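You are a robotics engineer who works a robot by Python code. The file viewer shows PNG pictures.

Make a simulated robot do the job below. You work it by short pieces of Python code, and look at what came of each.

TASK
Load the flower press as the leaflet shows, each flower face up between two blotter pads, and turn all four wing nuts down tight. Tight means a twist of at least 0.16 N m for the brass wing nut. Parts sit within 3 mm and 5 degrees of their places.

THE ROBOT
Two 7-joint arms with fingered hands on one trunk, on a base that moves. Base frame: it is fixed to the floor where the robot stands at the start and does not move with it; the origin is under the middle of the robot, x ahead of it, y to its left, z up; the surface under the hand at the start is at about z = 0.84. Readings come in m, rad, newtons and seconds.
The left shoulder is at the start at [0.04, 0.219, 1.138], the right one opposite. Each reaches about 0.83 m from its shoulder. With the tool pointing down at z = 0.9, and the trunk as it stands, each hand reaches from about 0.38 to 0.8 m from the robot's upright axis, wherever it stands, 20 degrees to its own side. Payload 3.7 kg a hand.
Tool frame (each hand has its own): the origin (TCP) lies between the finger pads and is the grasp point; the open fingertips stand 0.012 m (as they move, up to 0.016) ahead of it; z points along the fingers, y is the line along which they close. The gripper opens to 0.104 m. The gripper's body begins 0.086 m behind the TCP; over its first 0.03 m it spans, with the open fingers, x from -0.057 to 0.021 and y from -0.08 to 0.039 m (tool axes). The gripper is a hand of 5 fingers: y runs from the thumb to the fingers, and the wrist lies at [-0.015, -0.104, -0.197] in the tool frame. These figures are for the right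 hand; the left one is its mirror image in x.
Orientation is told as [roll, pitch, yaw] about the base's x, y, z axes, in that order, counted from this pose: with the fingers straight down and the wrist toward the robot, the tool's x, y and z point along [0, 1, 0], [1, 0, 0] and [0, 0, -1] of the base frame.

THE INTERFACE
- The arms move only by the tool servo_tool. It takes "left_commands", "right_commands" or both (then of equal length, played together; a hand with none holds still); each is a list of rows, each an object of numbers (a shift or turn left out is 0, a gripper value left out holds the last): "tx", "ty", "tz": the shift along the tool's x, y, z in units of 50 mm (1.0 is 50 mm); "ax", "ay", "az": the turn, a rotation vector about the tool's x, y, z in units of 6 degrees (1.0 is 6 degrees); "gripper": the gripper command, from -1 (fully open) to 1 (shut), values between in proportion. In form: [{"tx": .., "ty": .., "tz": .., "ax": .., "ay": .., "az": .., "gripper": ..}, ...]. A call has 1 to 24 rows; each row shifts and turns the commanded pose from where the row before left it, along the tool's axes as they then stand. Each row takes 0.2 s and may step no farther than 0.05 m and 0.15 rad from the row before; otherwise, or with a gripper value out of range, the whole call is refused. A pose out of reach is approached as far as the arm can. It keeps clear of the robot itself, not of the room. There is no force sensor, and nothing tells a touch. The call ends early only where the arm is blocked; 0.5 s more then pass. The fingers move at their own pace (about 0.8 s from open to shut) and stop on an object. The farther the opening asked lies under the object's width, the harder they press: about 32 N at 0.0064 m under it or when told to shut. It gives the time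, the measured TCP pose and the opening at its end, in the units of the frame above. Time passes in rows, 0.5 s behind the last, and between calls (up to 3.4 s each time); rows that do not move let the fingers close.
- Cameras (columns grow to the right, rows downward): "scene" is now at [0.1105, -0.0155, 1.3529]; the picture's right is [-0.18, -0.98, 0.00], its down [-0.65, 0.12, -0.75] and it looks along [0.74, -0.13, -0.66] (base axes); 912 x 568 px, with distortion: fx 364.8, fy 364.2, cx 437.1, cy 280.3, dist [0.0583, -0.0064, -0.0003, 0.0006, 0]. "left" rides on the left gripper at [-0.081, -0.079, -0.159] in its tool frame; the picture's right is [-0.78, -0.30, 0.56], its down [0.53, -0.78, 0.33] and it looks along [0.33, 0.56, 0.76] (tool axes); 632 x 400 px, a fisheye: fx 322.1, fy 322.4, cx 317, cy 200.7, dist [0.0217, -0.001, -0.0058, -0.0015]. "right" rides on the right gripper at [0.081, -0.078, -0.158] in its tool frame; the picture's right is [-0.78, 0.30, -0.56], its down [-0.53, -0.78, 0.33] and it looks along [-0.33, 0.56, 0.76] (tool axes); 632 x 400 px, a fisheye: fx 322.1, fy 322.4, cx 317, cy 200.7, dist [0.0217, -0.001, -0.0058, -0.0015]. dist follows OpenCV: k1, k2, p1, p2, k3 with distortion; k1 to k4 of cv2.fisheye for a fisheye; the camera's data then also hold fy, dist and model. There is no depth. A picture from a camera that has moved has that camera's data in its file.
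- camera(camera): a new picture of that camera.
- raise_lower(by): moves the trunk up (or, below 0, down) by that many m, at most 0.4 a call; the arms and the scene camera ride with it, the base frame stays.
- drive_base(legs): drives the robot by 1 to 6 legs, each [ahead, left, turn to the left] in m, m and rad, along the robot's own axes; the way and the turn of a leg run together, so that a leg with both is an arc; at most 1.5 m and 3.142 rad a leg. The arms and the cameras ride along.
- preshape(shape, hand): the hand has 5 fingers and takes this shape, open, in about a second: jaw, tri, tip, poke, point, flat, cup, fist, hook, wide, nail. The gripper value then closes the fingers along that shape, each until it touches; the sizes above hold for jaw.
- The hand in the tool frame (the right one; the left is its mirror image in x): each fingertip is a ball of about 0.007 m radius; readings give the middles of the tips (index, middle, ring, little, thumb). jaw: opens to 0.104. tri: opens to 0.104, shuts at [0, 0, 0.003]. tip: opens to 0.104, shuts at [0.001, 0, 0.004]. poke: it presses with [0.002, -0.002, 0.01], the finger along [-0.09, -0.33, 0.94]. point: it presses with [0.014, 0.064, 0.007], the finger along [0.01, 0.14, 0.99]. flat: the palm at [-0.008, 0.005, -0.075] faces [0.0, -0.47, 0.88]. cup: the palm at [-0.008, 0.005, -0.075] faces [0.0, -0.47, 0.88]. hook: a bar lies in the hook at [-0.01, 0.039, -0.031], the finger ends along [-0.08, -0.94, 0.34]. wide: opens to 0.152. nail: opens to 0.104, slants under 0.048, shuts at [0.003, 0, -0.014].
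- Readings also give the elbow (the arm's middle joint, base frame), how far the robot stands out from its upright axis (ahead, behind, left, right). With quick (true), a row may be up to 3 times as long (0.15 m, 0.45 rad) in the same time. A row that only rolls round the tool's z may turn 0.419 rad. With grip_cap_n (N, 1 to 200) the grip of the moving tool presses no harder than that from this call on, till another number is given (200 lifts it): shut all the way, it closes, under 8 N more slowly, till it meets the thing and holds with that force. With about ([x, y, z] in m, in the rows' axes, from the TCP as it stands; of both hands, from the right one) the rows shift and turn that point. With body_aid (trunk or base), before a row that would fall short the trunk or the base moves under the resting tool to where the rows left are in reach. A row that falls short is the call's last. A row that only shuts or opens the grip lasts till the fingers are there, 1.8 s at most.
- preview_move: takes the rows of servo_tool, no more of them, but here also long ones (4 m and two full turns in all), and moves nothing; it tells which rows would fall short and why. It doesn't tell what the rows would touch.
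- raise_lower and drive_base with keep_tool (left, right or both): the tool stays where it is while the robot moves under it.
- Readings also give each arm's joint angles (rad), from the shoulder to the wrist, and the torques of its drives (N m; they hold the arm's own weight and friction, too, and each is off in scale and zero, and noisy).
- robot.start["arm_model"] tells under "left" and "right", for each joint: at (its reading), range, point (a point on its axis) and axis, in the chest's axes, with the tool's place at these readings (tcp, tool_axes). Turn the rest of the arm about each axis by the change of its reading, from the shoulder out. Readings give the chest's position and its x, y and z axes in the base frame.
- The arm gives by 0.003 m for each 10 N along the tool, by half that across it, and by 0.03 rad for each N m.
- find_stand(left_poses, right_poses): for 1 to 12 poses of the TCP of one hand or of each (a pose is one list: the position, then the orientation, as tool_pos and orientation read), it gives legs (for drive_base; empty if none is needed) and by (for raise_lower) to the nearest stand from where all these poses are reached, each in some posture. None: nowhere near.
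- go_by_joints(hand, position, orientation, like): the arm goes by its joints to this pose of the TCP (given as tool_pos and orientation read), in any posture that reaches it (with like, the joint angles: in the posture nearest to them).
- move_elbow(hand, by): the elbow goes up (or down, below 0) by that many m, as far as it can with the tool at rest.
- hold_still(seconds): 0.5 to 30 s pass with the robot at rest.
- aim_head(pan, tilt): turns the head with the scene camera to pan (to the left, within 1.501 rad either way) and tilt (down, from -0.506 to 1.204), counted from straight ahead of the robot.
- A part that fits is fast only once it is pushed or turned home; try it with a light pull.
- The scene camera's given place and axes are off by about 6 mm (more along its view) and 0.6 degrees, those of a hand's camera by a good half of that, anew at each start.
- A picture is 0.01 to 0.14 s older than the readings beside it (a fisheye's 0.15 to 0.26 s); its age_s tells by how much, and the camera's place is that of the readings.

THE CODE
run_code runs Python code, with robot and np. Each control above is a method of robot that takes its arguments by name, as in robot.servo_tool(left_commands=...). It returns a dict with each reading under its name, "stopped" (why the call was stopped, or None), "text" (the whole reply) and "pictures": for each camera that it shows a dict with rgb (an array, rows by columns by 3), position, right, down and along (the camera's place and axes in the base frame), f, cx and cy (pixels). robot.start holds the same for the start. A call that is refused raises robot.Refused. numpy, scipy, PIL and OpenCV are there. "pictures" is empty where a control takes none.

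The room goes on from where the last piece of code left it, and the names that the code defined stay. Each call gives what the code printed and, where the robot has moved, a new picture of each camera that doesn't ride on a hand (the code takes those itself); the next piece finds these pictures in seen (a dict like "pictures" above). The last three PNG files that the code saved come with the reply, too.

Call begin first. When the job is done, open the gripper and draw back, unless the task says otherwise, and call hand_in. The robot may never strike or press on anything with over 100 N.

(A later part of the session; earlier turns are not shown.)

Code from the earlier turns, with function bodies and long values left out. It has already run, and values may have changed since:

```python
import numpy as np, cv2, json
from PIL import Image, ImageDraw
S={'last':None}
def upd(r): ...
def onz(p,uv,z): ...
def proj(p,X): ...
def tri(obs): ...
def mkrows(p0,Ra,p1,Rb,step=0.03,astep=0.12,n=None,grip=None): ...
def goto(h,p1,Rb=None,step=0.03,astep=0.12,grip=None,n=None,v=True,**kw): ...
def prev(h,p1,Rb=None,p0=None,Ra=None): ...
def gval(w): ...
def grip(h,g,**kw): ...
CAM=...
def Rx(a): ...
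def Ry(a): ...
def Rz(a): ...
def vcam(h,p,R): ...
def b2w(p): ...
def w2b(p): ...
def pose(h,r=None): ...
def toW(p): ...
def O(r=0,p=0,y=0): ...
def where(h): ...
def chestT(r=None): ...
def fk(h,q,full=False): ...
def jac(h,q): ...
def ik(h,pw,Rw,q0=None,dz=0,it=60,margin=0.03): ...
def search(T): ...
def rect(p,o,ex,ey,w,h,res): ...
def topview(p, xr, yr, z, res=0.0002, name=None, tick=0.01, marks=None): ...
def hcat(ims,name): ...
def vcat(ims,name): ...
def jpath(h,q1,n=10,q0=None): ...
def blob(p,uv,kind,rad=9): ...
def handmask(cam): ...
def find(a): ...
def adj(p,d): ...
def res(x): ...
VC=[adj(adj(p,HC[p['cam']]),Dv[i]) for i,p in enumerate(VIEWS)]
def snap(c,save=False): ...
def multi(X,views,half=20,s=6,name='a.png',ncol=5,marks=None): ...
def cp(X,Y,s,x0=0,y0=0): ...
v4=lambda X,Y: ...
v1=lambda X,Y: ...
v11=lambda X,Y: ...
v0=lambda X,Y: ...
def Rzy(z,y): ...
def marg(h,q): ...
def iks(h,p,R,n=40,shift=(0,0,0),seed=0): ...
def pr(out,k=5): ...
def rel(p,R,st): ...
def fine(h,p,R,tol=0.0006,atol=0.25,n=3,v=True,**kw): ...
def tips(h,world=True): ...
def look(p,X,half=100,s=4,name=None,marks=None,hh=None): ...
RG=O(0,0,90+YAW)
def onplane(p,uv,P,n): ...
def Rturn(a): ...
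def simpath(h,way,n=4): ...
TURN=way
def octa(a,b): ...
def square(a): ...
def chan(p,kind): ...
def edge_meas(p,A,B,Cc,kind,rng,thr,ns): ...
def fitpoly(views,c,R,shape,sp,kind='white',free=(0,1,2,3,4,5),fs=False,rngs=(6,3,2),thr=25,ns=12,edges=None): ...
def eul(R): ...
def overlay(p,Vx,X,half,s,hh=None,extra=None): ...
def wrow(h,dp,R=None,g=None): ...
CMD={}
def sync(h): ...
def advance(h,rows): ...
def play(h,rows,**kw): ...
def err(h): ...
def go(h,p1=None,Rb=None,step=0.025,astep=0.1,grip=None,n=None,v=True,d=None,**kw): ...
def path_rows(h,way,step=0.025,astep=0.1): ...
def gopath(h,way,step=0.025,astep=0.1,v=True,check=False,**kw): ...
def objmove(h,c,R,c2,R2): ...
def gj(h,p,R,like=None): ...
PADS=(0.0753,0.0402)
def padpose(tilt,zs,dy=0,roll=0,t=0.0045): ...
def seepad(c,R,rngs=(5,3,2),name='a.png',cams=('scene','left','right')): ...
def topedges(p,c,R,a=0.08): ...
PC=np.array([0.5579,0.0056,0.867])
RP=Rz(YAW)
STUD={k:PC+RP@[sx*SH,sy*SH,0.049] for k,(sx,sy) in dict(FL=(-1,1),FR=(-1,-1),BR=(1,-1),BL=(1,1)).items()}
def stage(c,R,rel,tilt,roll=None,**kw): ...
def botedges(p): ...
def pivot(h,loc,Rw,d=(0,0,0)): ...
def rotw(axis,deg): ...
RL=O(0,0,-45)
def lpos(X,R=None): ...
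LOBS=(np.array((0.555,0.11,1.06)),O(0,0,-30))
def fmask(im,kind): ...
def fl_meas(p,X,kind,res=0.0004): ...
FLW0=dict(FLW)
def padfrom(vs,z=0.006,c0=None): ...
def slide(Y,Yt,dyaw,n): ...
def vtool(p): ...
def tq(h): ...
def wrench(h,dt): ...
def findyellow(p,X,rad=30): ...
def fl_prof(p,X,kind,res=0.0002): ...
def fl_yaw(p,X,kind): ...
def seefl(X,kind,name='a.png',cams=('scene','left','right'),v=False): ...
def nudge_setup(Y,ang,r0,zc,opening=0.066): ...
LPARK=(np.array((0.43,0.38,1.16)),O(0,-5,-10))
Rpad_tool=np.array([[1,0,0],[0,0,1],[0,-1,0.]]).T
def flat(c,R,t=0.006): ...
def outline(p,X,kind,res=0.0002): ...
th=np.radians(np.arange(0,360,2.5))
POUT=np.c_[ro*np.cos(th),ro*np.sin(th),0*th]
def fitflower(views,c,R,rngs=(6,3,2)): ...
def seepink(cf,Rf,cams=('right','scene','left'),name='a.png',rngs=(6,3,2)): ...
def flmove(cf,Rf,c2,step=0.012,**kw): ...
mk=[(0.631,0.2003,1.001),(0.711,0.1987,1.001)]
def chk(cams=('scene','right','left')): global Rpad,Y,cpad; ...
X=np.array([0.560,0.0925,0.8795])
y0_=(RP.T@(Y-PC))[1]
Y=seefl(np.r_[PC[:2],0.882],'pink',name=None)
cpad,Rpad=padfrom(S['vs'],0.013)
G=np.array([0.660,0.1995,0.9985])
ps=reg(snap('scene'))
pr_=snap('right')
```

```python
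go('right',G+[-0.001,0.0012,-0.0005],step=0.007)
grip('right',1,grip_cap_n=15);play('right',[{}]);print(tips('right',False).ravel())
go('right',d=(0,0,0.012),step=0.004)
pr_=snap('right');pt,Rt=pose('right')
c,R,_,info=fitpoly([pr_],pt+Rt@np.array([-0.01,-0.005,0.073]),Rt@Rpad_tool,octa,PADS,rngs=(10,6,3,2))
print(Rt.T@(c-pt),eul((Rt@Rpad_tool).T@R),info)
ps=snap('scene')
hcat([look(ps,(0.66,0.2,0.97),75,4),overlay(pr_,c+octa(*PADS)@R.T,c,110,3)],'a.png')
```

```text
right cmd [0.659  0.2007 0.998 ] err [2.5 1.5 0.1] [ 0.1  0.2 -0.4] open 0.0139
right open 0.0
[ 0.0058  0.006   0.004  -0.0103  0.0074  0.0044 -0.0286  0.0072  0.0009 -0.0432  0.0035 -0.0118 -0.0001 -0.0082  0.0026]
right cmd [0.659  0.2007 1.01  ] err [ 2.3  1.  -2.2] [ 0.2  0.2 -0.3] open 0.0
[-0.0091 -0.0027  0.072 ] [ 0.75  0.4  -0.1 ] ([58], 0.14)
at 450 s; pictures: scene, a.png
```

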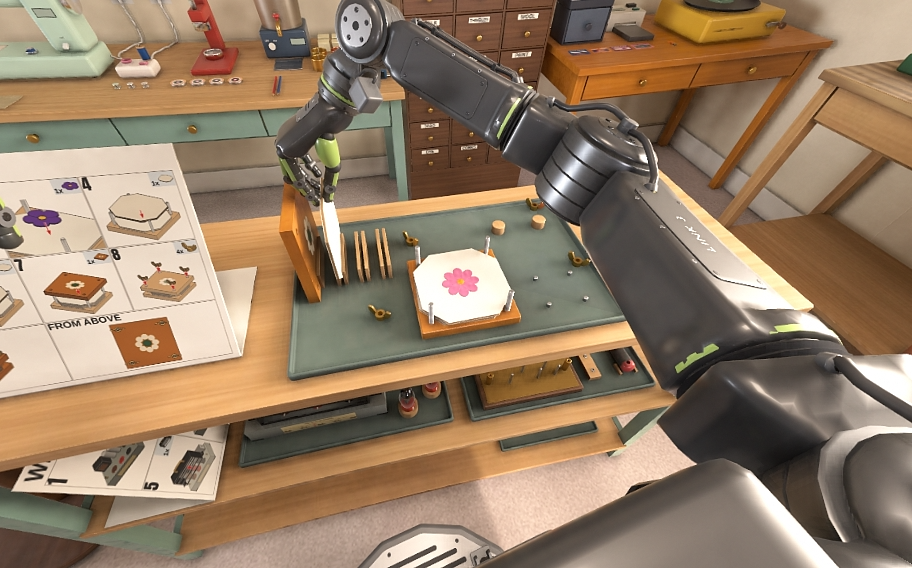

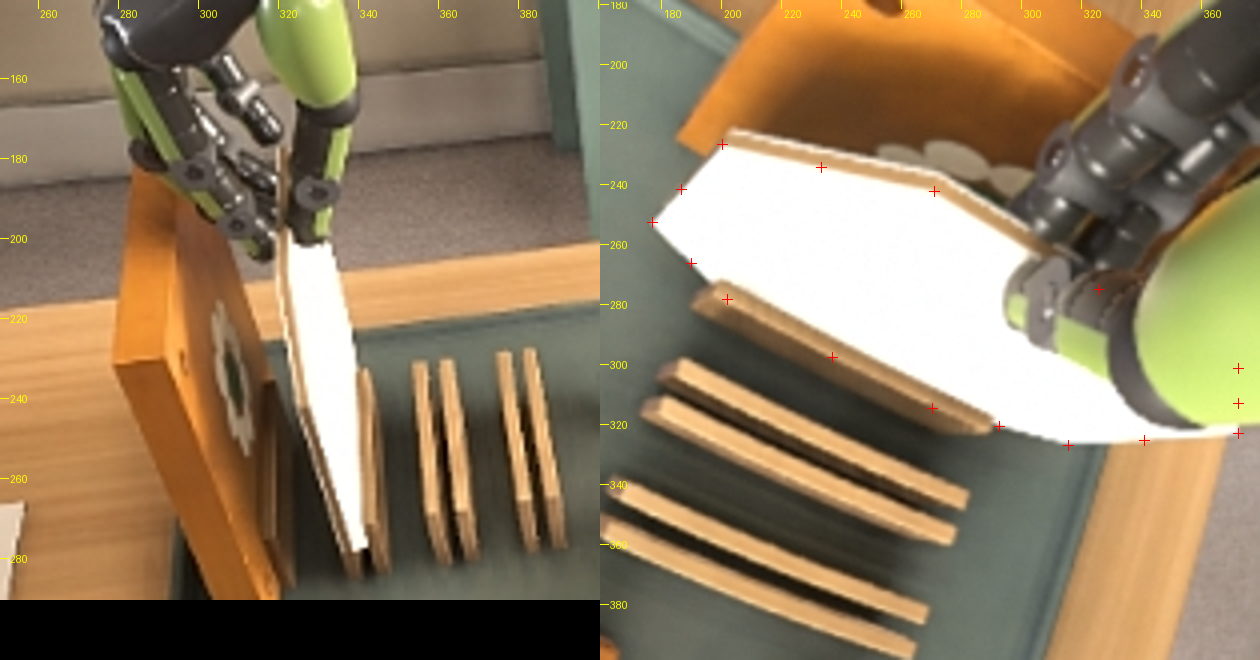

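```python
go('right',d=(0,0,0.076),step=0.013)
go('right',(0.61,-0.08,1.10),RG,step=0.022)
gopath('right',TURN,0.022,0.1,check=True)
gopath('left',[((0.50,0.22,1.13),O(0,0,-20)),(LOBS[0]+[0,0.02,0.01],LOBS[1])],step=0.04)
pt,Rt=pose('right')
c,R=seepad(pt+Rt@np.array([-0.01,-0.002,0.073]),Rt@Rpad_tool@Ry(2)@Rx(-2),rngs=(10,6,3,2),name=None)
print(Rt.T@(c-pt),eul((Rt@Rpad_tool).T@R),tips('right',False).ravel())
c,R=stage(c,R,(0,0,90),12,roll=1,rngs=(6,3,2))
```

```text
right cmd [0.659  0.2007 1.086 ] err [ 1.1  2.4 -0. ] [ 0.1  0.2 -0.4] open 0.0
right cmd [ 0.61 -0.08  1.1 ] err [0.2 0.6 0.2] [ 0.2  0.2 -0.4] open 0.0
right cmd [ 0.55  -0.075  1.   ] err [0.9 1.3 0.4] [ 0.4  0.3 -0.7] open 0.0
left cmd [0.555 0.13  1.07 ] err [ 0.5 -1.2 -1.6] [ 0.1  0.  -0.2] open 0.0
pad rel [-15.   -5.4 137.9] [0.16 3.42 0.6 ] ([92, 93, 75], 0.36)
[-0.0089 -0.0045  0.0748] [-0.25  3.13  1.05] [ 0.0069  0.0058  0.0047 -0.0114  0.007   0.0038 -0.0272  0.0064  0.0004 -0.0432  0.0035 -0.0118  0.     -0.0078  0.0026]
right cmd [ 0.5645 -0.0693  0.9684] err [ 1.2 -0.  -1. ] [ 0.1  0.3 -0.5] open 0.0
pad rel [ 0.2 -0.6 87.2] [-12.58   1.14  -0.12] ([92, 89, 80], 0.2)
at 467 s; pictures: scene, a.png
```

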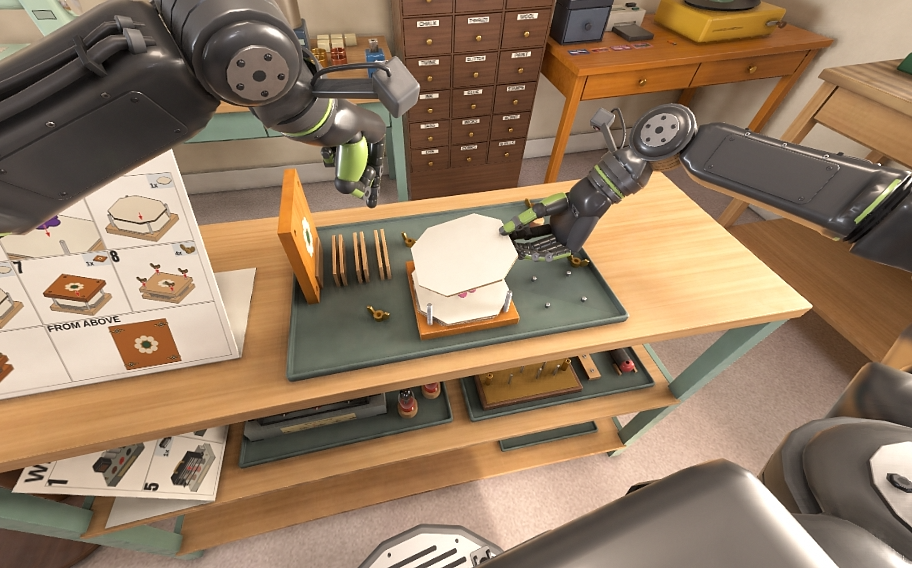

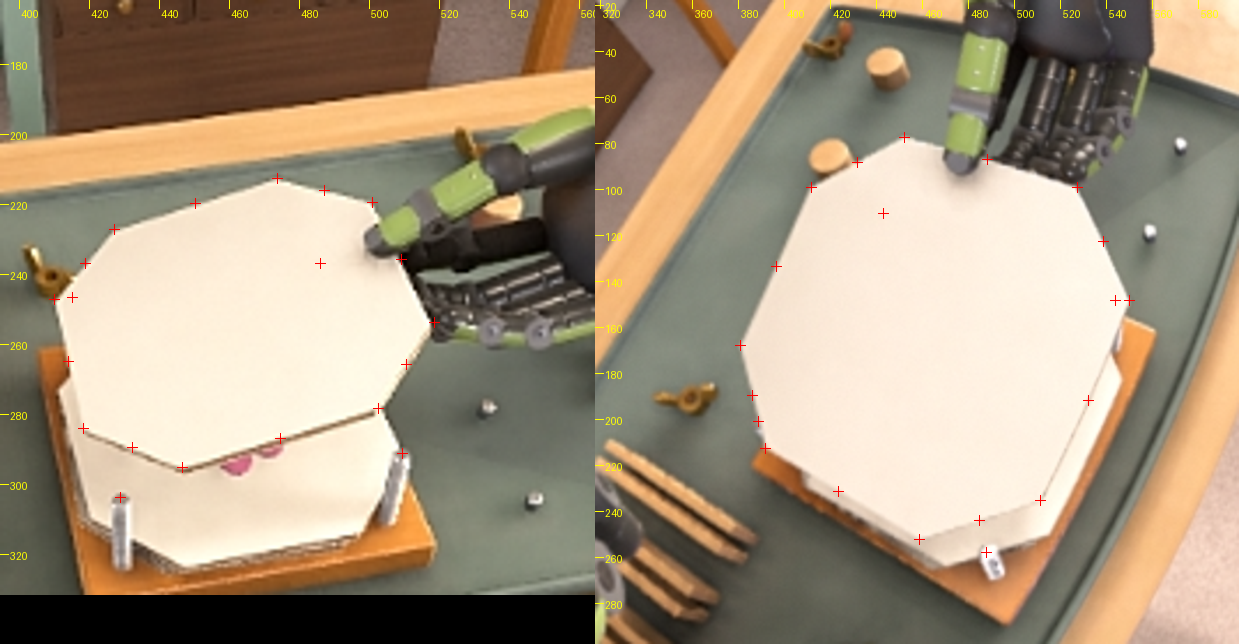

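```python
c,R=stage(c,R,(0,0,64),12,roll=0.5,name=None,rngs=(3,2))
c,R=stage(c,R,(0,0.6,45),11,roll=0.5,name=None,rngs=(3,2));print(flat(c,R,0.005))
c,R=stage(c,R,(0,0.6,33.5),10,roll=0.3,rngs=(3,2));print(flat(c,R,0.005),tips('right').ravel())
pt,Rt=pose('right');print(Rt.T@(c-pt),Rt[:,2],Rt[:,0])
```

```text
right cmd [ 0.5642 -0.0688  0.9446] err [1.  1.2 0.5] [ 0.1  0.5 -0.5] open 0.0
pad rel [-6.4 -0.5 65.2] [-13.52   7.04   1.59] ([90, 92, 83], 0.25)
right cmd [ 0.5669 -0.0686  0.9224] err [-0.2  0.7 -0.9] [ 0.3  0.4 -0.7] open 0.0
pad rel [ 1.2  2.1 46. ] [-9.48 -0.96 -1.45] ([92, 92, 83], 0.23)
(np.float64(0.3), np.float64(28.7))
right cmd [ 0.5678 -0.0699  0.9104] err [ 1.5  2.  -0.1] [-0.   0.3 -0.7] open 0.0
pad rel [ 0.3  0.6 33.2] [-10.37   0.06  -0.2 ] ([92, 89, 83], 0.21)
(np.float64(-1.5), np.float64(14.7)) [ 0.5725 -0.0654  0.9034  0.5592 -0.0648  0.9012  0.5431 -0.0676  0.9027  0.5262 -0.0781  0.9027  0.5684 -0.0642  0.9171]
[-0.0158 -0.0041  0.0738] [ 0.0689  0.9845 -0.1611] [ 0.9889 -0.0461  0.141 ]
at 472 s; pictures: scene, a.png
```

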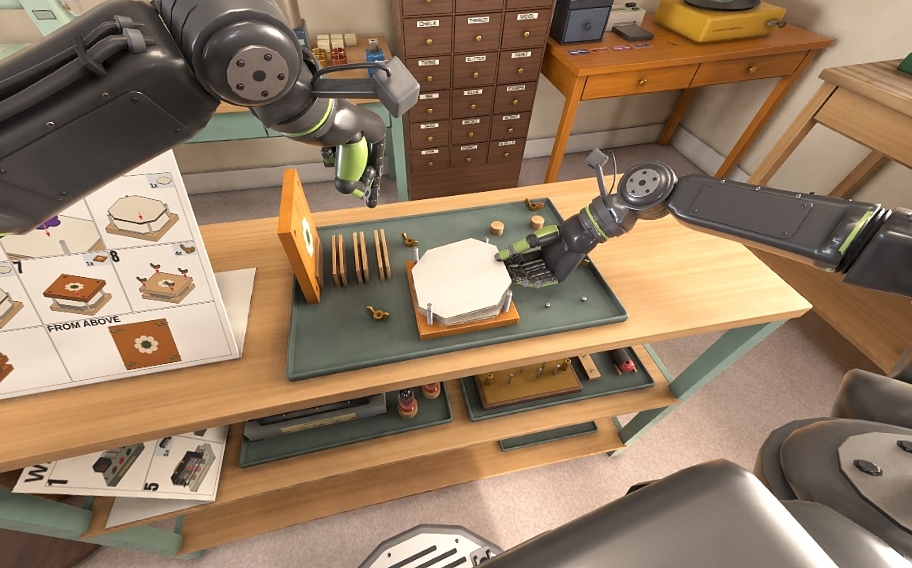

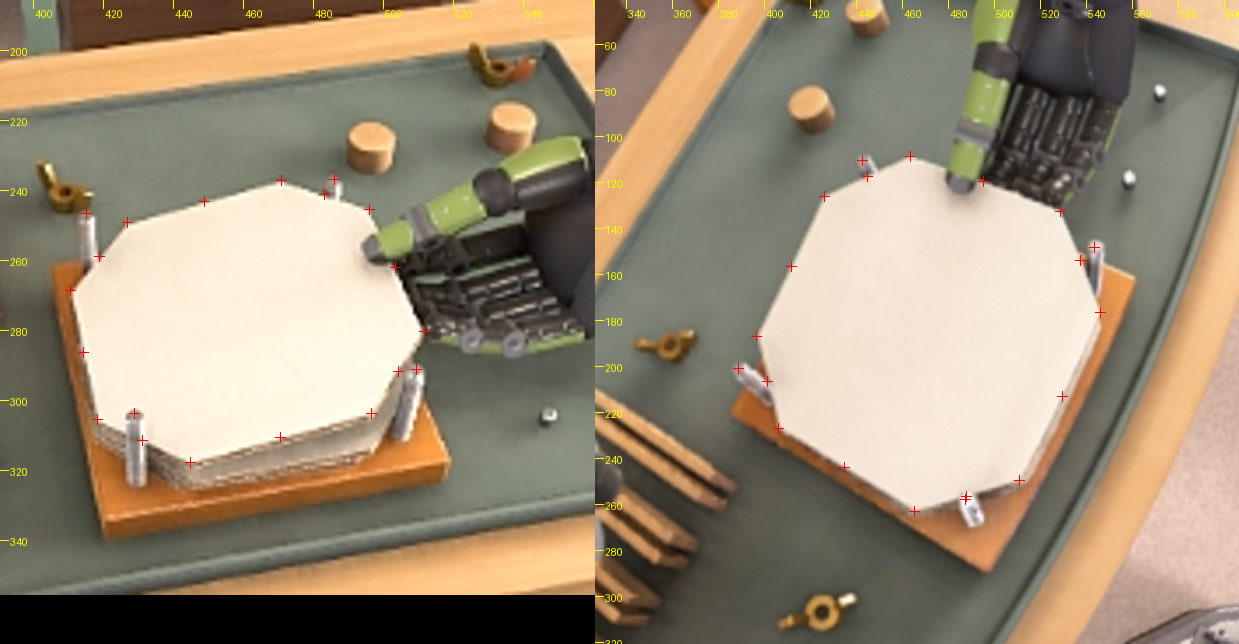

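```python
go('right',d=(0,0,-0.002),n=1,v=False)
play('right',[wrow('right',(0,0.0012,0.001),CMD['right'][1],gval(0.009)),{},{}])
c,R=seepad(c-[0,0,0.004],RP@Rx(-9),name=None,rngs=(4,2));print(flat(c,R,0.005),tips('right').ravel())
p1,R1=pivot('right',(0.003,0.011,0.004),rotw(RP[:,0],-8)@rotw(RP[:,1],4),(0,-0.0022,-0.002))
go('right',p1,R1,n=4)
c,R=seepad(c-[0,0,0.001],R,rngs=(4,2));print(flat(c,R,0.005),tips('right').ravel())
def nearedge(c,R): return c+R@np.array([0,-0.075,-0.005])
print(nearedge(c,R))
```

```text
pad rel [ 2.4  1.3 29.7] [-8.86  0.13  1.15] ([91, 91, 79], 0.16)
(np.float64(-0.3), np.float64(13.3)) [ 0.5771 -0.0638  0.8957  0.5594 -0.0641  0.8945  0.5425 -0.0672  0.894   0.5265 -0.0766  0.8974  0.568  -0.0616  0.922 ]
right cmd [ 0.5686 -0.0693  0.9079] err [1.3 1.1 1.6] [ 0.3  0.4 -0.6] open 0.0076
pad rel [ 2.5  0.3 30. ] [-8.56  0.27  1.26] ([91, 92, 77], 0.22)
(np.float64(-1.2), np.float64(13.9)) [ 0.5782 -0.0678  0.8955  0.5597 -0.0679  0.895   0.5428 -0.0708  0.8961  0.5267 -0.0801  0.9014  0.5703 -0.0617  0.9212]
[ 0.5606 -0.069   0.9032]
at 476 s; pictures: scene, a.png
```

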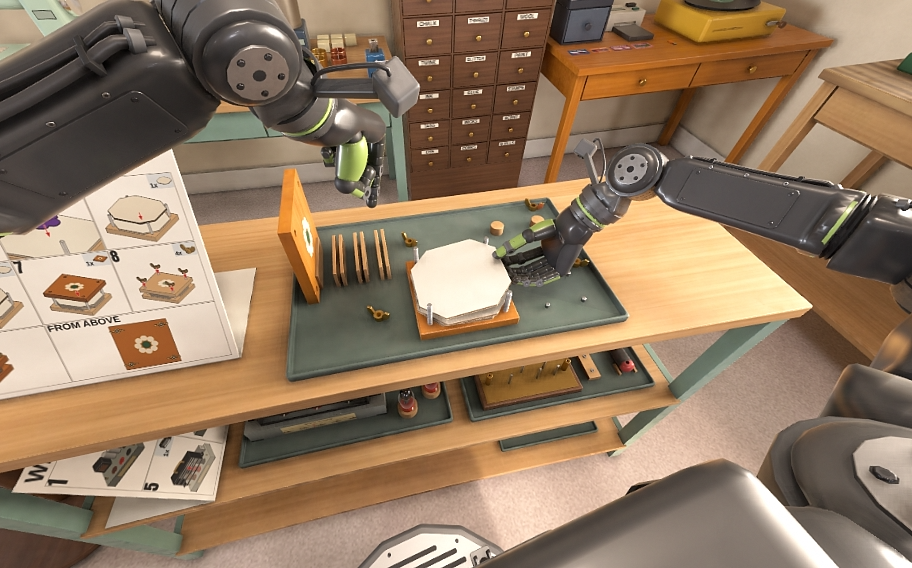

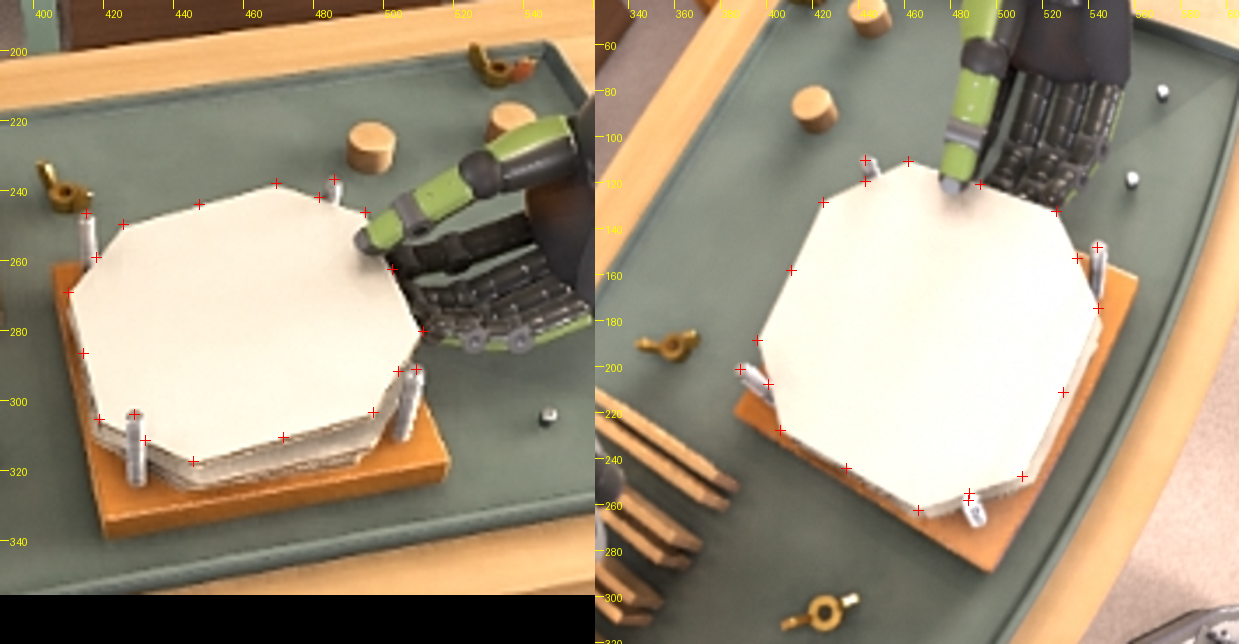

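```python
go('right',d=RP@np.array([-0.0038,0.0003,-0.004]),n=4)
c,R=seepad(c-[0.002,0,0.002],R@Rz(-1.4)@Rx(1.5),rngs=(4,2));print(flat(c,R,0.005),tips('right').ravel(),nearedge(c,R))
```

```text
right cmd [ 0.5648 -0.0689  0.9039] err [ 1.6  1.6 -0.8] [ 0.3  0.4 -0.6] open 0.0076
pad rel [ 1.1  0.5 26.8] [-6.24  0.12 -0.14] ([91, 89, 77], 0.19)
(np.float64(-0.5), np.float64(13.7)) [ 0.5747 -0.0669  0.8891  0.5571 -0.0665  0.8898  0.5392 -0.0699  0.8897  0.5232 -0.0792  0.895   0.5668 -0.0609  0.9148] [ 0.5574 -0.069   0.897 ]
at 478 s; pictures: scene, a.png
```

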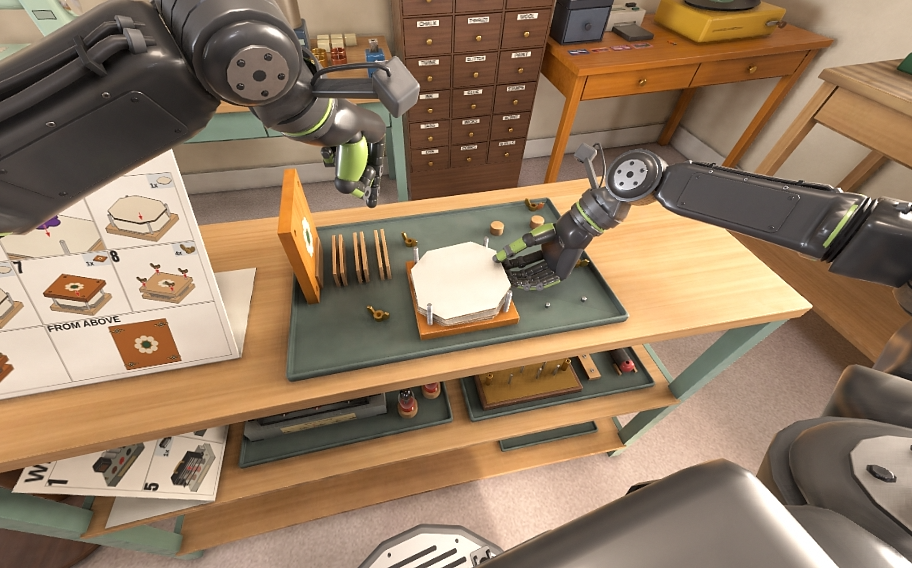

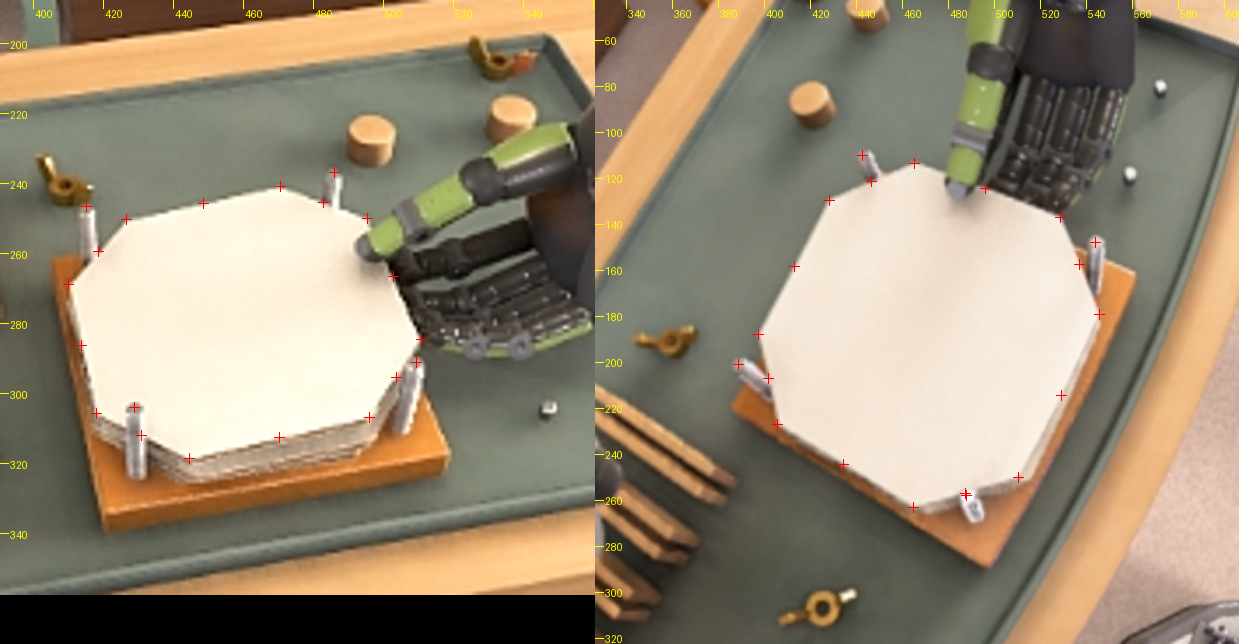

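```python
T=tips('right',False)[:2].mean(0);loc=T+CMD['right'][1].T@np.array([0,0,0.0075])
p1,R1=pivot('right',loc,rotw(RP[:,0],-10),(0,0,0.0008))
go('right',p1,R1,n=4)
c,R=seepad(c,R,rngs=(4,2),name=None);print(flat(c,R,0.005),tips('right')[:3].ravel(),nearedge(c,R))
fy=flat(c,R,0.005)[0]
if -2<fy<1 and eul(RP.T@R)[0]<-4:
    play('right',[wrow('right',RP@np.array([0,-0.048,0.001]),CMD['right'][1])])
    c,R=seepad(PC+RP@[0.001,-0.0005,0.020],RP,rngs=(5,3,2))
```

```text
right cmd [ 0.5648 -0.0678  0.9047] err [0.9 1.1 1. ] [ 0.   0.2 -0.5] open 0.0076
pad rel [ 1.3  0.8 27.7] [-7.31  0.2   0.25] ([89, 88, 77], 0.19)
(np.float64(-0.4), np.float64(13.2)) [ 0.574  -0.0689  0.8919  0.5564 -0.0683  0.8925  0.5386 -0.0718  0.893 ] [ 0.5581 -0.0686  0.8992]
pad rel [ 0.8 -0.2 21.3] [ 0.43 -0.02 -0.04] ([96, 94, 91], 0.35)
at 481 s; pictures: scene, a.png
```

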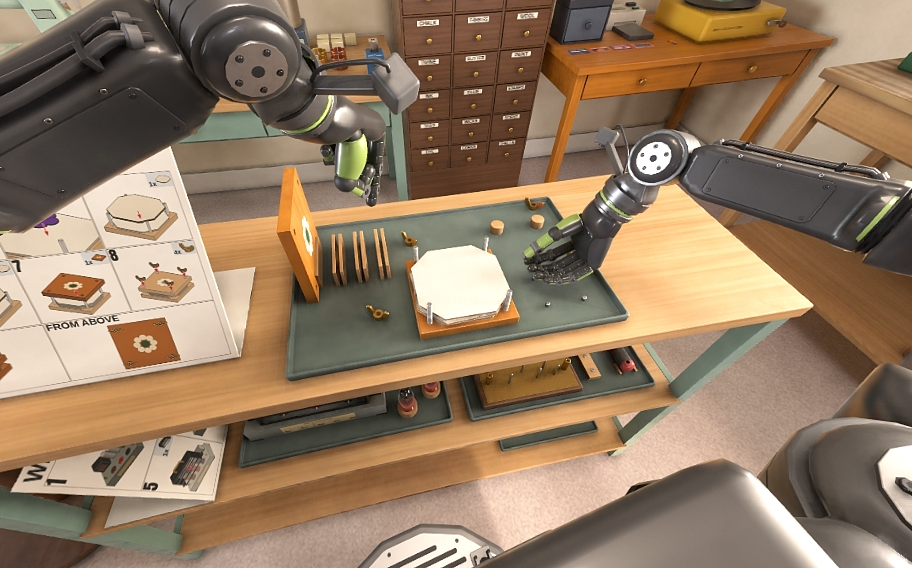

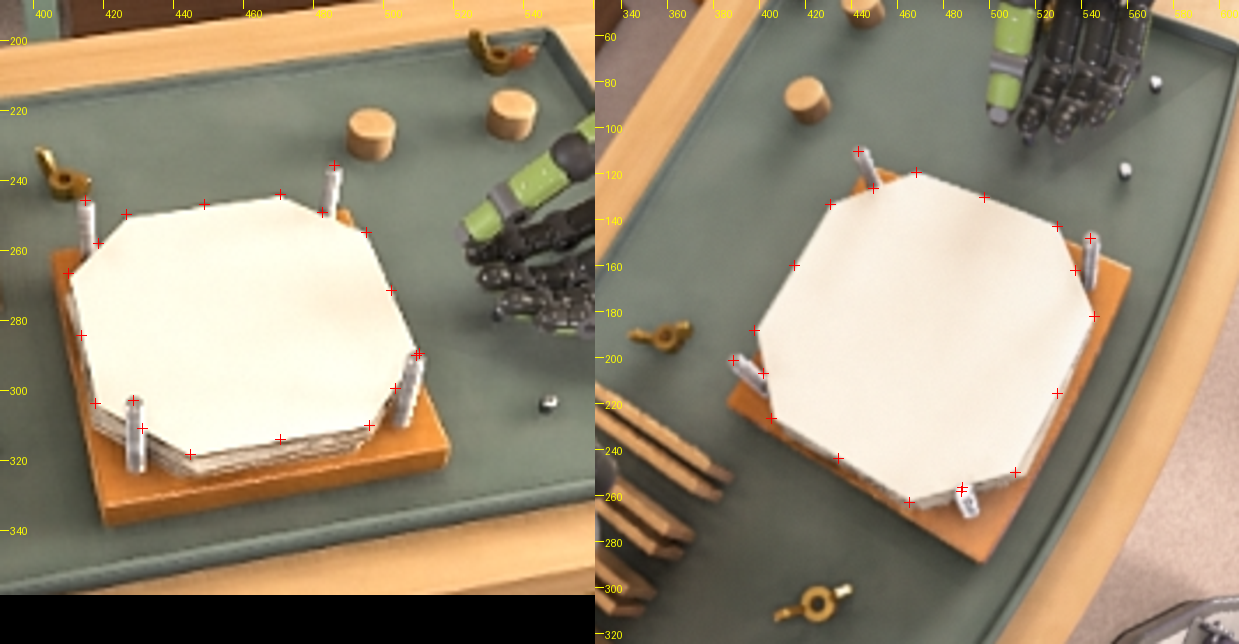

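```python
def padV(x,y,z,yaw): return PC+RP@np.array([x,y,z])/1000+octa(0.075,0.04)@(RP@Rz(yaw)).T
V1=padV(1.1,1.0,6,-1.55);V2=padV(-0.6,-1.4,13.2,1.56);V3=padV(0.8,-0.2,20.5,0)
vs=S['vs']
look(vs[2],PC+[0.02,-0.07,0.012],130,4.6,'a.png',marks=np.r_[V1,V2,V3],hh=100)
hcat([look(vs[1],PC+[-0.07,0.04,0.012],60,5,marks=np.r_[V1,V2,V3],hh=70),look(vs[0],PC+[-0.07,0.01,0.012],50,6,marks=np.r_[V1,V2,V3],hh=40)],'b.png')
```

```text
at 481 s; pictures: a.png, b.png
```

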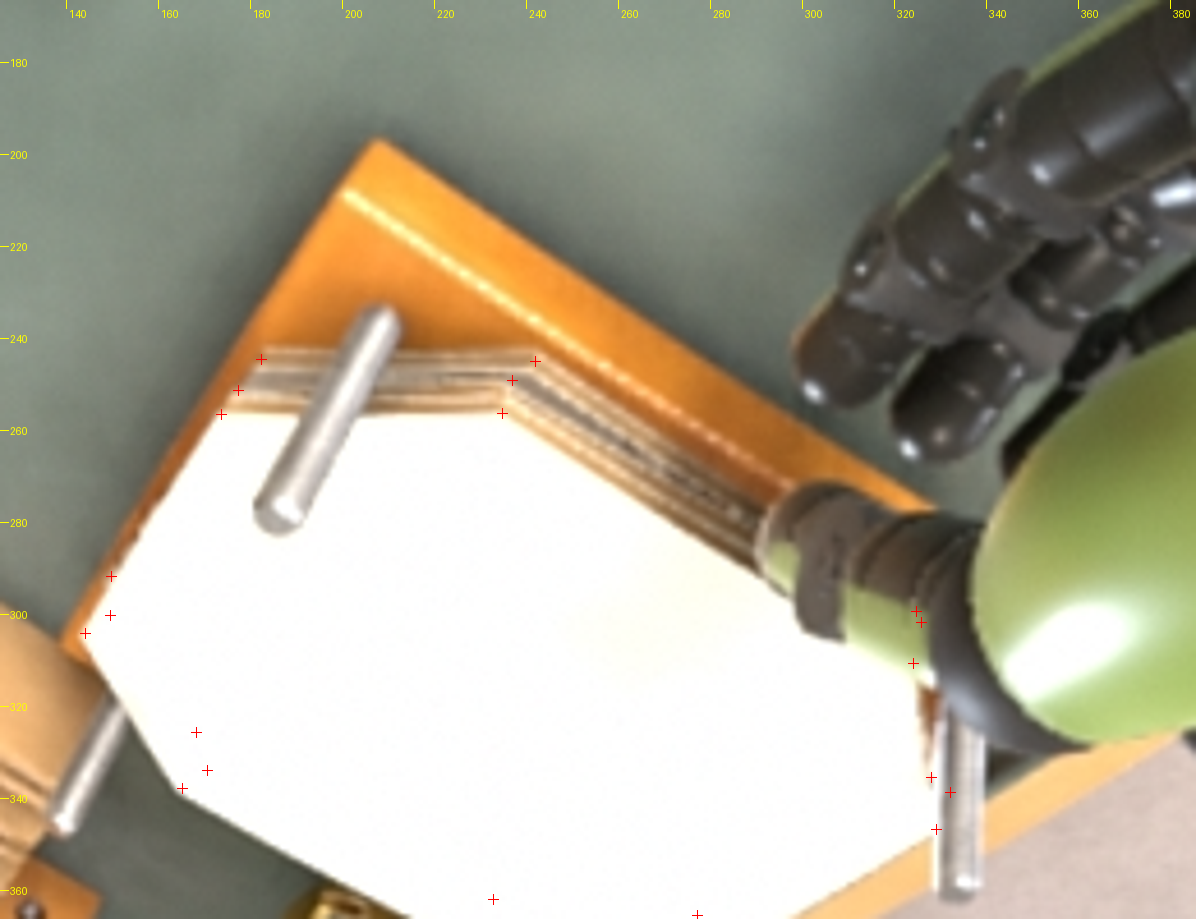

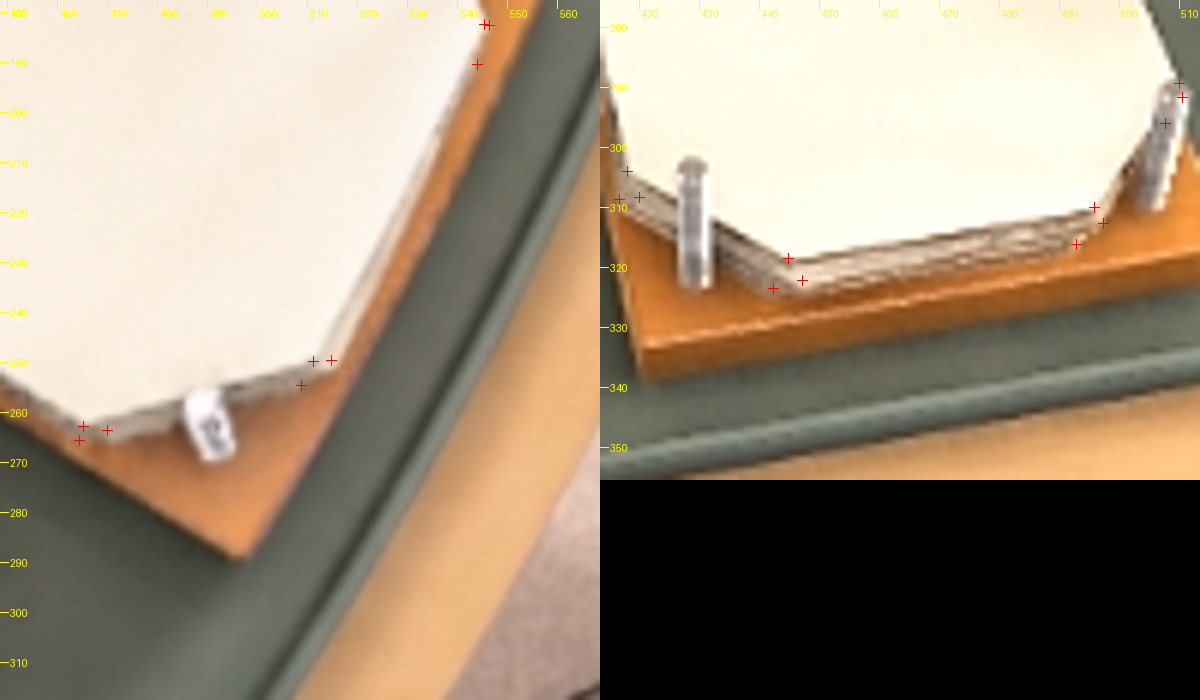

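```python
go('right',d=(0,-0.01,0.10),step=0.02)
gopath('right',[((0.60,-0.16,1.04),CMD['right'][1]),((0.62,-0.2,1.05),O(0,0,60))],check=True)
for yaw in (0,15,25):
  for tl in (0,10):
    Rv_=Rz(yaw)@Ry(tl)@Rzy((1,0,0),(0,-1,0))
    pv_=np.array([0.33,0.008,0.876])-Rv_@CAM['left'][0]
    q,e,P=ik('left',pv_,Rv_,it=150);c_=vcam('left',pv_,Rv_)
    print(yaw,tl,pv_,q.round(2),round(e,4),'elbow',P[3].round(2),'wrist',P[5].round(3),proj(c_,[PC+[0,0.08,0.01],PC+[0,-0.08,0.01]]).round().tolist())
    pr(iks('left',pv_,Rv_,n=15),2)
```

```text
right cmd [ 0.5639 -0.1258  1.0057] err [-0.2  2.7  1.2] [ 0.1  0.1 -0.6] open 0.0077
right cmd [ 0.62 -0.2   1.05] err [ 1.3  1.5 -0.3] [-0.1  0.4 -0.5] open 0.0077
0 0 [ 0.489 -0.071  0.957] [ 1.44 -0.37 -2.08  1.7  -0.29 -1.39  0.45] 0.0 elbow [0.39 0.28 1.1 ] wrist [0.292 0.033 0.972] [[557.0, 420.0], [457.0, 217.0]]
   0.03 [ 0.03 -0.37 -1.06  1.7  -0.66 -0.52 -1.14] elbow [0.12 0.24 0.86]
   0.03 [ 0.03 -0.37 -1.06  1.7  -0.66 -0.52 -1.14] elbow [0.12 0.24 0.86]
0 10 [ 0.5006 -0.071   0.9282] [ 1.49 -0.37 -2.09  1.67 -0.13 -1.27  0.57] 0.0 elbow [0.39 0.28 1.11] wrist [0.309 0.033 0.977] [[501.0, 448.0], [410.0, 244.0]]
   0.15 [ 1.21 -0.25 -1.89  1.67 -0.29 -1.21  0.24] elbow [0.38 0.31 1.04]
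   0.03 [ 0.11 -0.37 -1.05  1.67 -0.51 -0.67 -1.09] elbow [0.15 0.25 0.86]
15 0 [ 0.504  -0.0272  0.957 ] [ 1.36 -0.37 -2.03  1.67 -0.23 -1.61  0.35] 0.0 elbow [0.38 0.28 1.08] wrist [0.287 0.023 0.972] [[522.0, 339.0], [410.0, 144.0]]
   0.03 [ 1.36 -0.37 -2.03  1.67 -0.23 -1.61  0.35] elbow [0.38 0.28 1.08]
15 10 [ 0.5153 -0.0241  0.9282] [ 1.44 -0.37 -2.06  1.66 -0.05 -1.51  0.53] 0.0002 elbow [0.39 0.28 1.1 ] wrist [0.303 0.027 0.977] [[468.0, 367.0], [371.0, 169.0]]
   0.03 [ 0.12 -0.37 -1.09  1.66 -0.87 -0.82 -0.76] elbow [0.15 0.25 0.86]
   0.03 [ 0.12 -0.37 -1.09  1.66 -0.87 -0.82 -0.76] elbow [0.15 0.25 0.86]
25 0 [0.5075 0.0036 0.957 ] [ 1.3  -0.37 -1.99  1.65 -0.23 -1.76  0.3 ] 0.0 elbow [0.38 0.28 1.06] wrist [0.285 0.015 0.972] [[496.0, 286.0], [377.0, 98.0]]
   0.03 [ 1.3  -0.37 -1.99  1.65 -0.23 -1.76  0.3 ] elbow [0.38 0.28 1.06]
25 10 [0.518  0.0085 0.9282] [ 1.41 -0.37 -2.03  1.65 -0.01 -1.68  0.51] 0.0 elbow [0.38 0.28 1.09] wrist [0.3   0.022 0.977] [[444.0, 314.0], [343.0, 119.0]]
   0.03 [ 0.14 -0.37 -1.11  1.65 -1.03 -0.97 -0.61] elbow [0.15 0.25 0.86]
   0.03 [ 1.41 -0.37 -2.03  1.65 -0.01 -1.68  0.51] elbow [0.38 0.28 1.09]
at 489 s; pictures: scene
```

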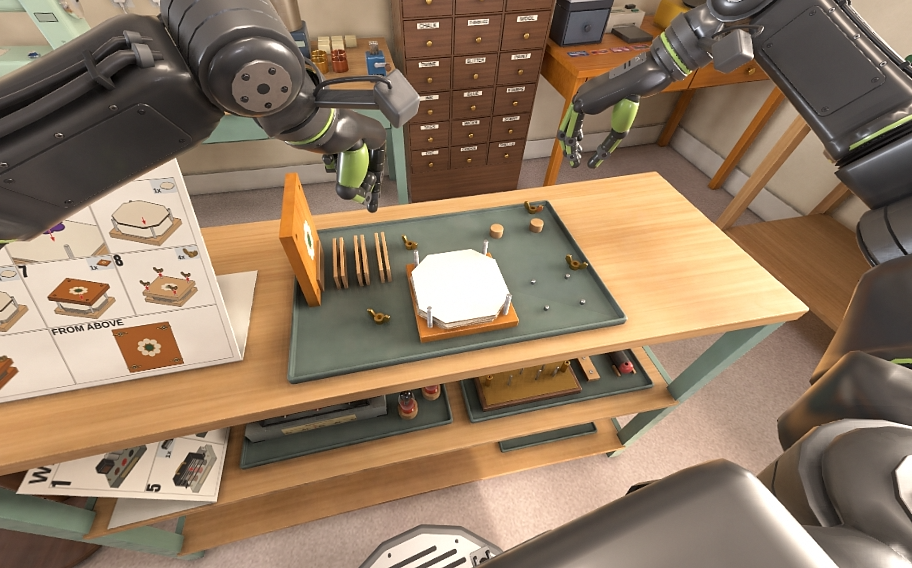

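```python
for az in (-20,-30):
  for yaw in (15,25):
    Rv_=Rz(az+yaw)@Ry(3)@Rzy((1,0,0),(0,-1,0))
    cam=np.r_[PC[:2],0.8755]-0.225*np.array([np.cos(np.radians(az)),np.sin(np.radians(az)),0])
    pv_=cam-Rv_@CAM['left'][0]
    q,e,P=ik('left',pv_,Rv_,it=150);c_=vcam('left',pv_,Rv_)
    print(az,yaw,cam,pv_,q.round(2),round(e,4),'elbow',P[3].round(2),'wrist',P[5].round(3),proj(c_,[PC+[0,0.08,0.01],PC+[0,-0.08,0.01]]).round().tolist())
    way=[(pv_+[0,0.03,0.12],Rv_),(pv_,Rv_)]
    print(robot.preview_move(left_commands=path_rows('left',way,0.04,0.14))['text'][:330])
```

```text
-20 15 [0.3465 0.0826 0.8755] [ 0.502  -0.0104  0.9481] [ 1.56 -0.17 -2.16  1.9  -0.35 -1.29  0.6 ] 0.0 elbow [0.4  0.34 1.13] wrist [0.316 0.111 0.973] [[510.0, 359.0], [408.0, 168.0]]
every row is in reach
left fingertips at the last pose, as now bent (base frame): [[0.609, -0.022, 0.947], [0.563, -0.003, 0.96], [0.557, 0.003, 0.977], [0.553, 0.007, 0.99], [0.568, -0.005, 0.945]]
-20 25 [0.3465 0.0826 0.8755] [0.5158 0.0181 0.9481] [ 1.61 -0.23 -2.2   1.89 -0.21 -1.47  0.65] 0.0 elbow [0.4  0.33 1.15] wrist [0.311 0.105 0.973] [[485.0, 306.0], [377.0, 120.0]]
every row is in reach
left fingertips at the last pose, as now bent (base frame): [[0.629, 0.002, 0.946], [0.581, 0.013, 0.96], [0.574, 0.018, 0.977], [0.569, 0.021, 0.99], [0.586, 0.012, 0.945]]
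-30 15 [0.363  0.1181 0.8755] [ 0.5001 -0.0004  0.9481] [ 1.44  0.05 -2.07  1.95 -0.56 -1.    0.5 ] 0.0 elbow [0.4  0.41 1.1 ] wrist [0.338 0.151 0.973] [[509.0, 357.0], [414.0, 178.0]]
every row is in reach
left fingertips at the last pose, as now bent (base frame): [[0.609, -0.013, 0.946], [0.568, 0.014, 0.96], [0.563, 0.022, 0.976], [0.559, 0.026, 0.99], [0.572, 0.012, 0.945]]
-30 25 [0.363  0.1181 0.8755] [0.5186 0.0252 0.9481] [ 1.51 -0.02 -2.14  1.95 -0.44 -1.21  0.55] 0.0 elbow [0.4  0.39 1.12] wrist [0.332 0.146 0.973] [[484.0, 305.0], [383.0, 129.0]]
every row is in reach
left fingertips at the last pose, as now bent (base frame): [[0.633, 0.008, 0.947], [0.588, 0.027, 0.96], [0.582, 0.033, 0.977], [0.577, 0.037, 0.99], [0.593, 0.025, 0.945]]
at 489 s; pictures: scene
```

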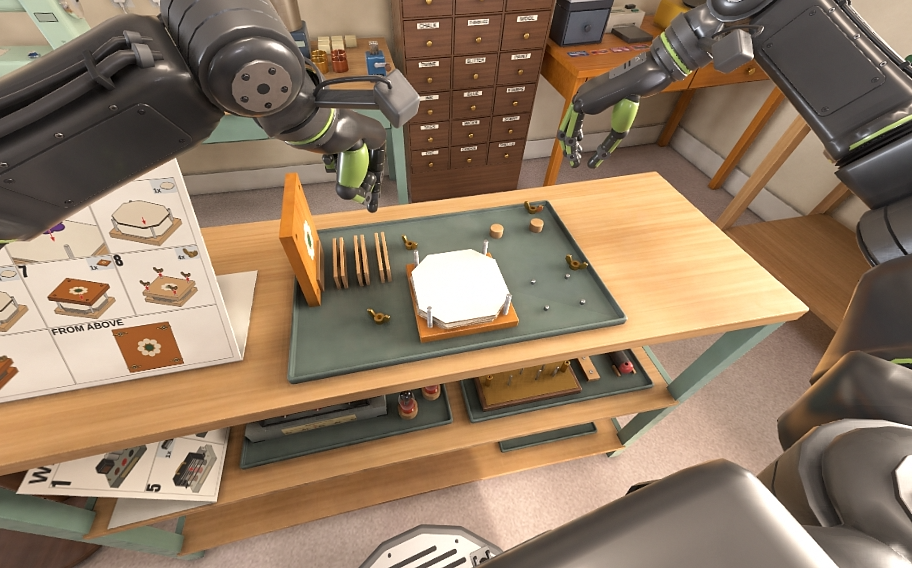

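```python
az=-20;Rv_=Rz(0)@Rzy((1,0,0),(0,-1,0))
cam=np.r_[PC[:2],0.8815]-0.225*np.array([np.cos(np.radians(az)),np.sin(np.radians(az)),0])
pv_=cam-Rv_@CAM['left'][0]
gopath('left',[(pv_+[0,0.03,0.12],Rv_),(pv_+[0,0,0.03],Rv_),(pv_,Rv_)],check=True)
SIDE=[]
for dz in (0,-0.004,-0.004):
    if dz: go('left',d=(0,0,dz),n=2,v=False)
    robot.hold_still(seconds=0.5);SIDE.append(snap('left'));print(SIDE[-1]['position'])
def sideview(p,res=0.00015):
    d=PC-p['position'];d[2]=0;d/=np.linalg.norm(d);ex=np.array([d[1],-d[0],0])
    im=rect(p,PC-ex*0.095+[0,0,0.03],ex,(0,0,-1),0.19,0.04,res);I=Image.fromarray(im);dr=ImageDraw.Draw(I)
    for k in range(-9,10):
        X=(0.095+k*0.01)/res;dr.line([X,0,X,8],fill=(255,0,0));dr.text((X+2,8),str(k*10),fill=(255,0,0))
    return I
vcat([sideview(p) for p in SIDE],'a.png')
```

```text
left cmd [0.5055 0.0036 0.9625] err [ 0.9  1.1 -0.1] [-0.2  0.1 -0.1] open 0.0
[0.3509 0.084  0.8846]
[0.3513 0.0829 0.8817]
[0.3518 0.0823 0.8767]
at 498 s; pictures: scene, a.png
```

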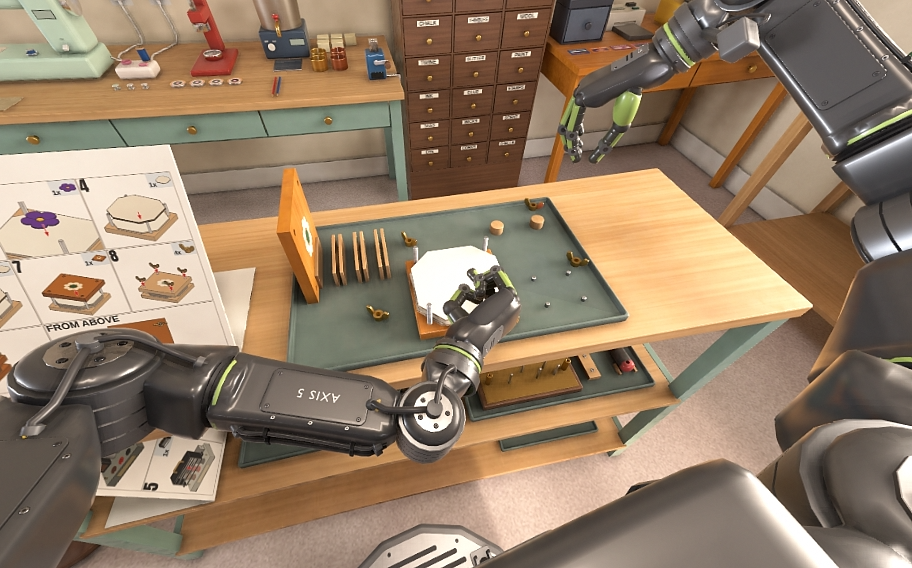

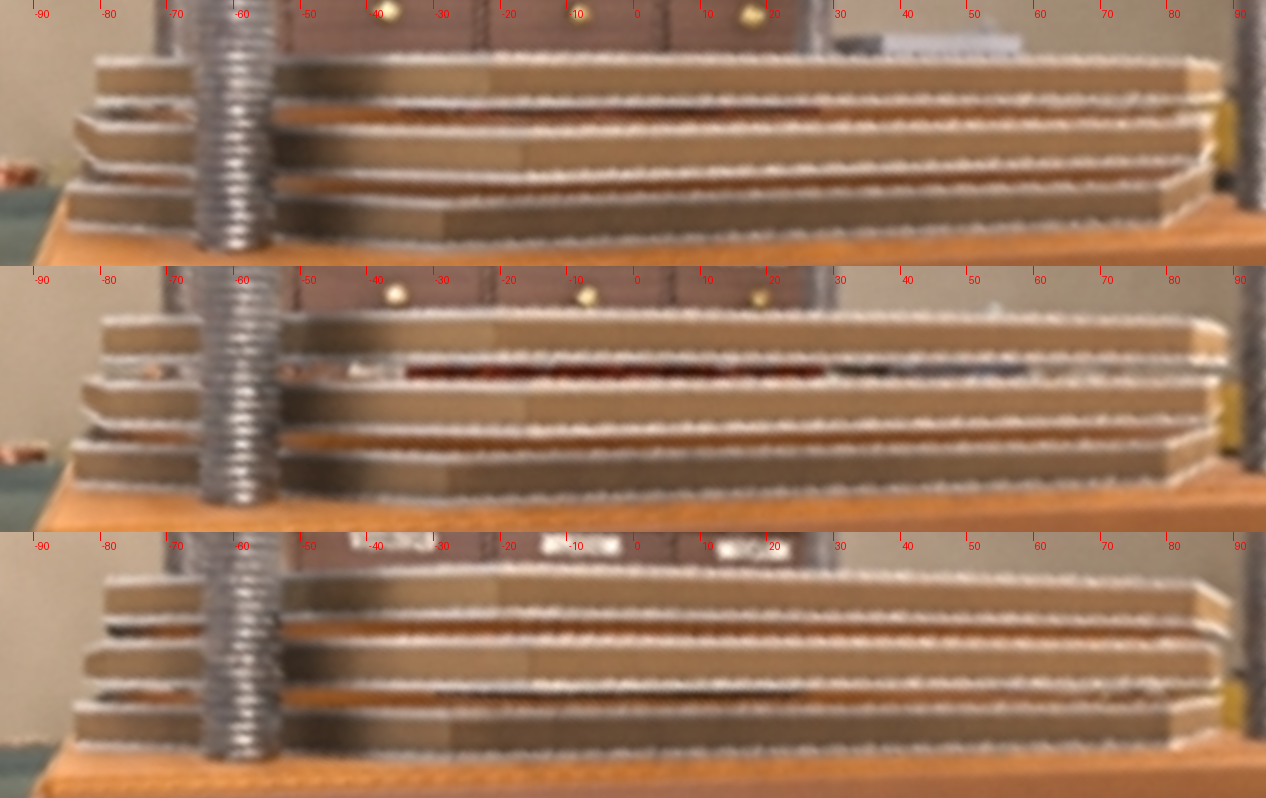

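```python
go('left',d=(0,0,-0.0025),n=2,v=False);robot.hold_still(seconds=0.5);SIDE.append(snap('left'));print(SIDE[-1]['position'])
def lat(p,X):
    o=p['position'];d=PC-o;d[2]=0;L=np.linalg.norm(d);d/=L;ex=np.array([d[1],-d[0],0]);X=np.array(X).reshape(-1,3)-o
    return (X@ex)/(X@d)*L*1000
ru=outline(VC[2],np.r_[fl_meas(VC[2],np.r_[FLW0['purple'][:2],0.8673],'purple')[0],0.8673],'purple');UOUT=np.c_[ru*np.cos(th),ru*np.sin(th),0*th]
ims=[]
for p in (SIDE[1],SIDE[3]):
    print('studs',{k:lat(p,v).round(1) for k,v in STUD.items()})
    for n,OUT in (('pink',POUT),('purple',UOUT)):
        l=lat(p,PC+OUT@RP.T);print(n,'centred would span',l.min().round(1),l.max().round(1))
    print('pads',[lat(p,V).round(1).tolist() for V in (V1,V2,V3)])
    d=PC-p['position'];d[2]=0;d/=np.linalg.norm(d);ex=np.array([d[1],-d[0],0]);res=0.00015
    im=rect(p,PC-ex*0.09+[0,0,0.06],ex,(0,0,-1),0.19,0.068,res);I=Image.fromarray(im);dr=ImageDraw.Draw(I)
    for k in range(-18,20):
        X=(0.09+k*0.005)/res;dr.line([X,I.height-8,X,I.height],fill=(0,0,255));dr.text((X+2,I.height-20),str(k*5),fill=(0,0,255))
    for v in STUD.values():
        X=(0.09+lat(p,v)[0]/1000)/res;dr.line([X,60,X,200],fill=(255,0,0))
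    ims.append(I)
vcat(ims,'a.png')
```

```text
[0.3512 0.0827 0.8753]
studs {'FL': array([-59.]), 'FR': array([95.3]), 'BR': array([27.9]), 'BL': array([-67.4])}
pink centred would span -32.0 31.3
purple centred would span -28.6 28.2
pads [[10.0, -49.0, -79.3, -83.2, -26.4, 81.2, 88.1, 45.2], [8.8, -50.0, -79.1, -76.5, -14.7, 87.9, 90.2, 44.4], [9.2, -49.6, -79.2, -80.0, -20.8, 84.1, 88.8, 44.6]]
studs {'FL': array([-59.1]), 'FR': array([95.3]), 'BR': array([28.]), 'BL': array([-67.3])}
pink centred would span -32.0 31.3
purple centred would span -28.6 28.2
pads [[10.1, -49.0, -79.2, -83.3, -26.5, 81.2, 88.1, 45.3], [8.8, -49.9, -79.0, -76.6, -14.8, 87.9, 90.3, 44.5], [9.3, -49.5, -79.1, -80.0, -20.9, 84.1, 88.8, 44.7]]
at 500 s; pictures: scene, a.png
```

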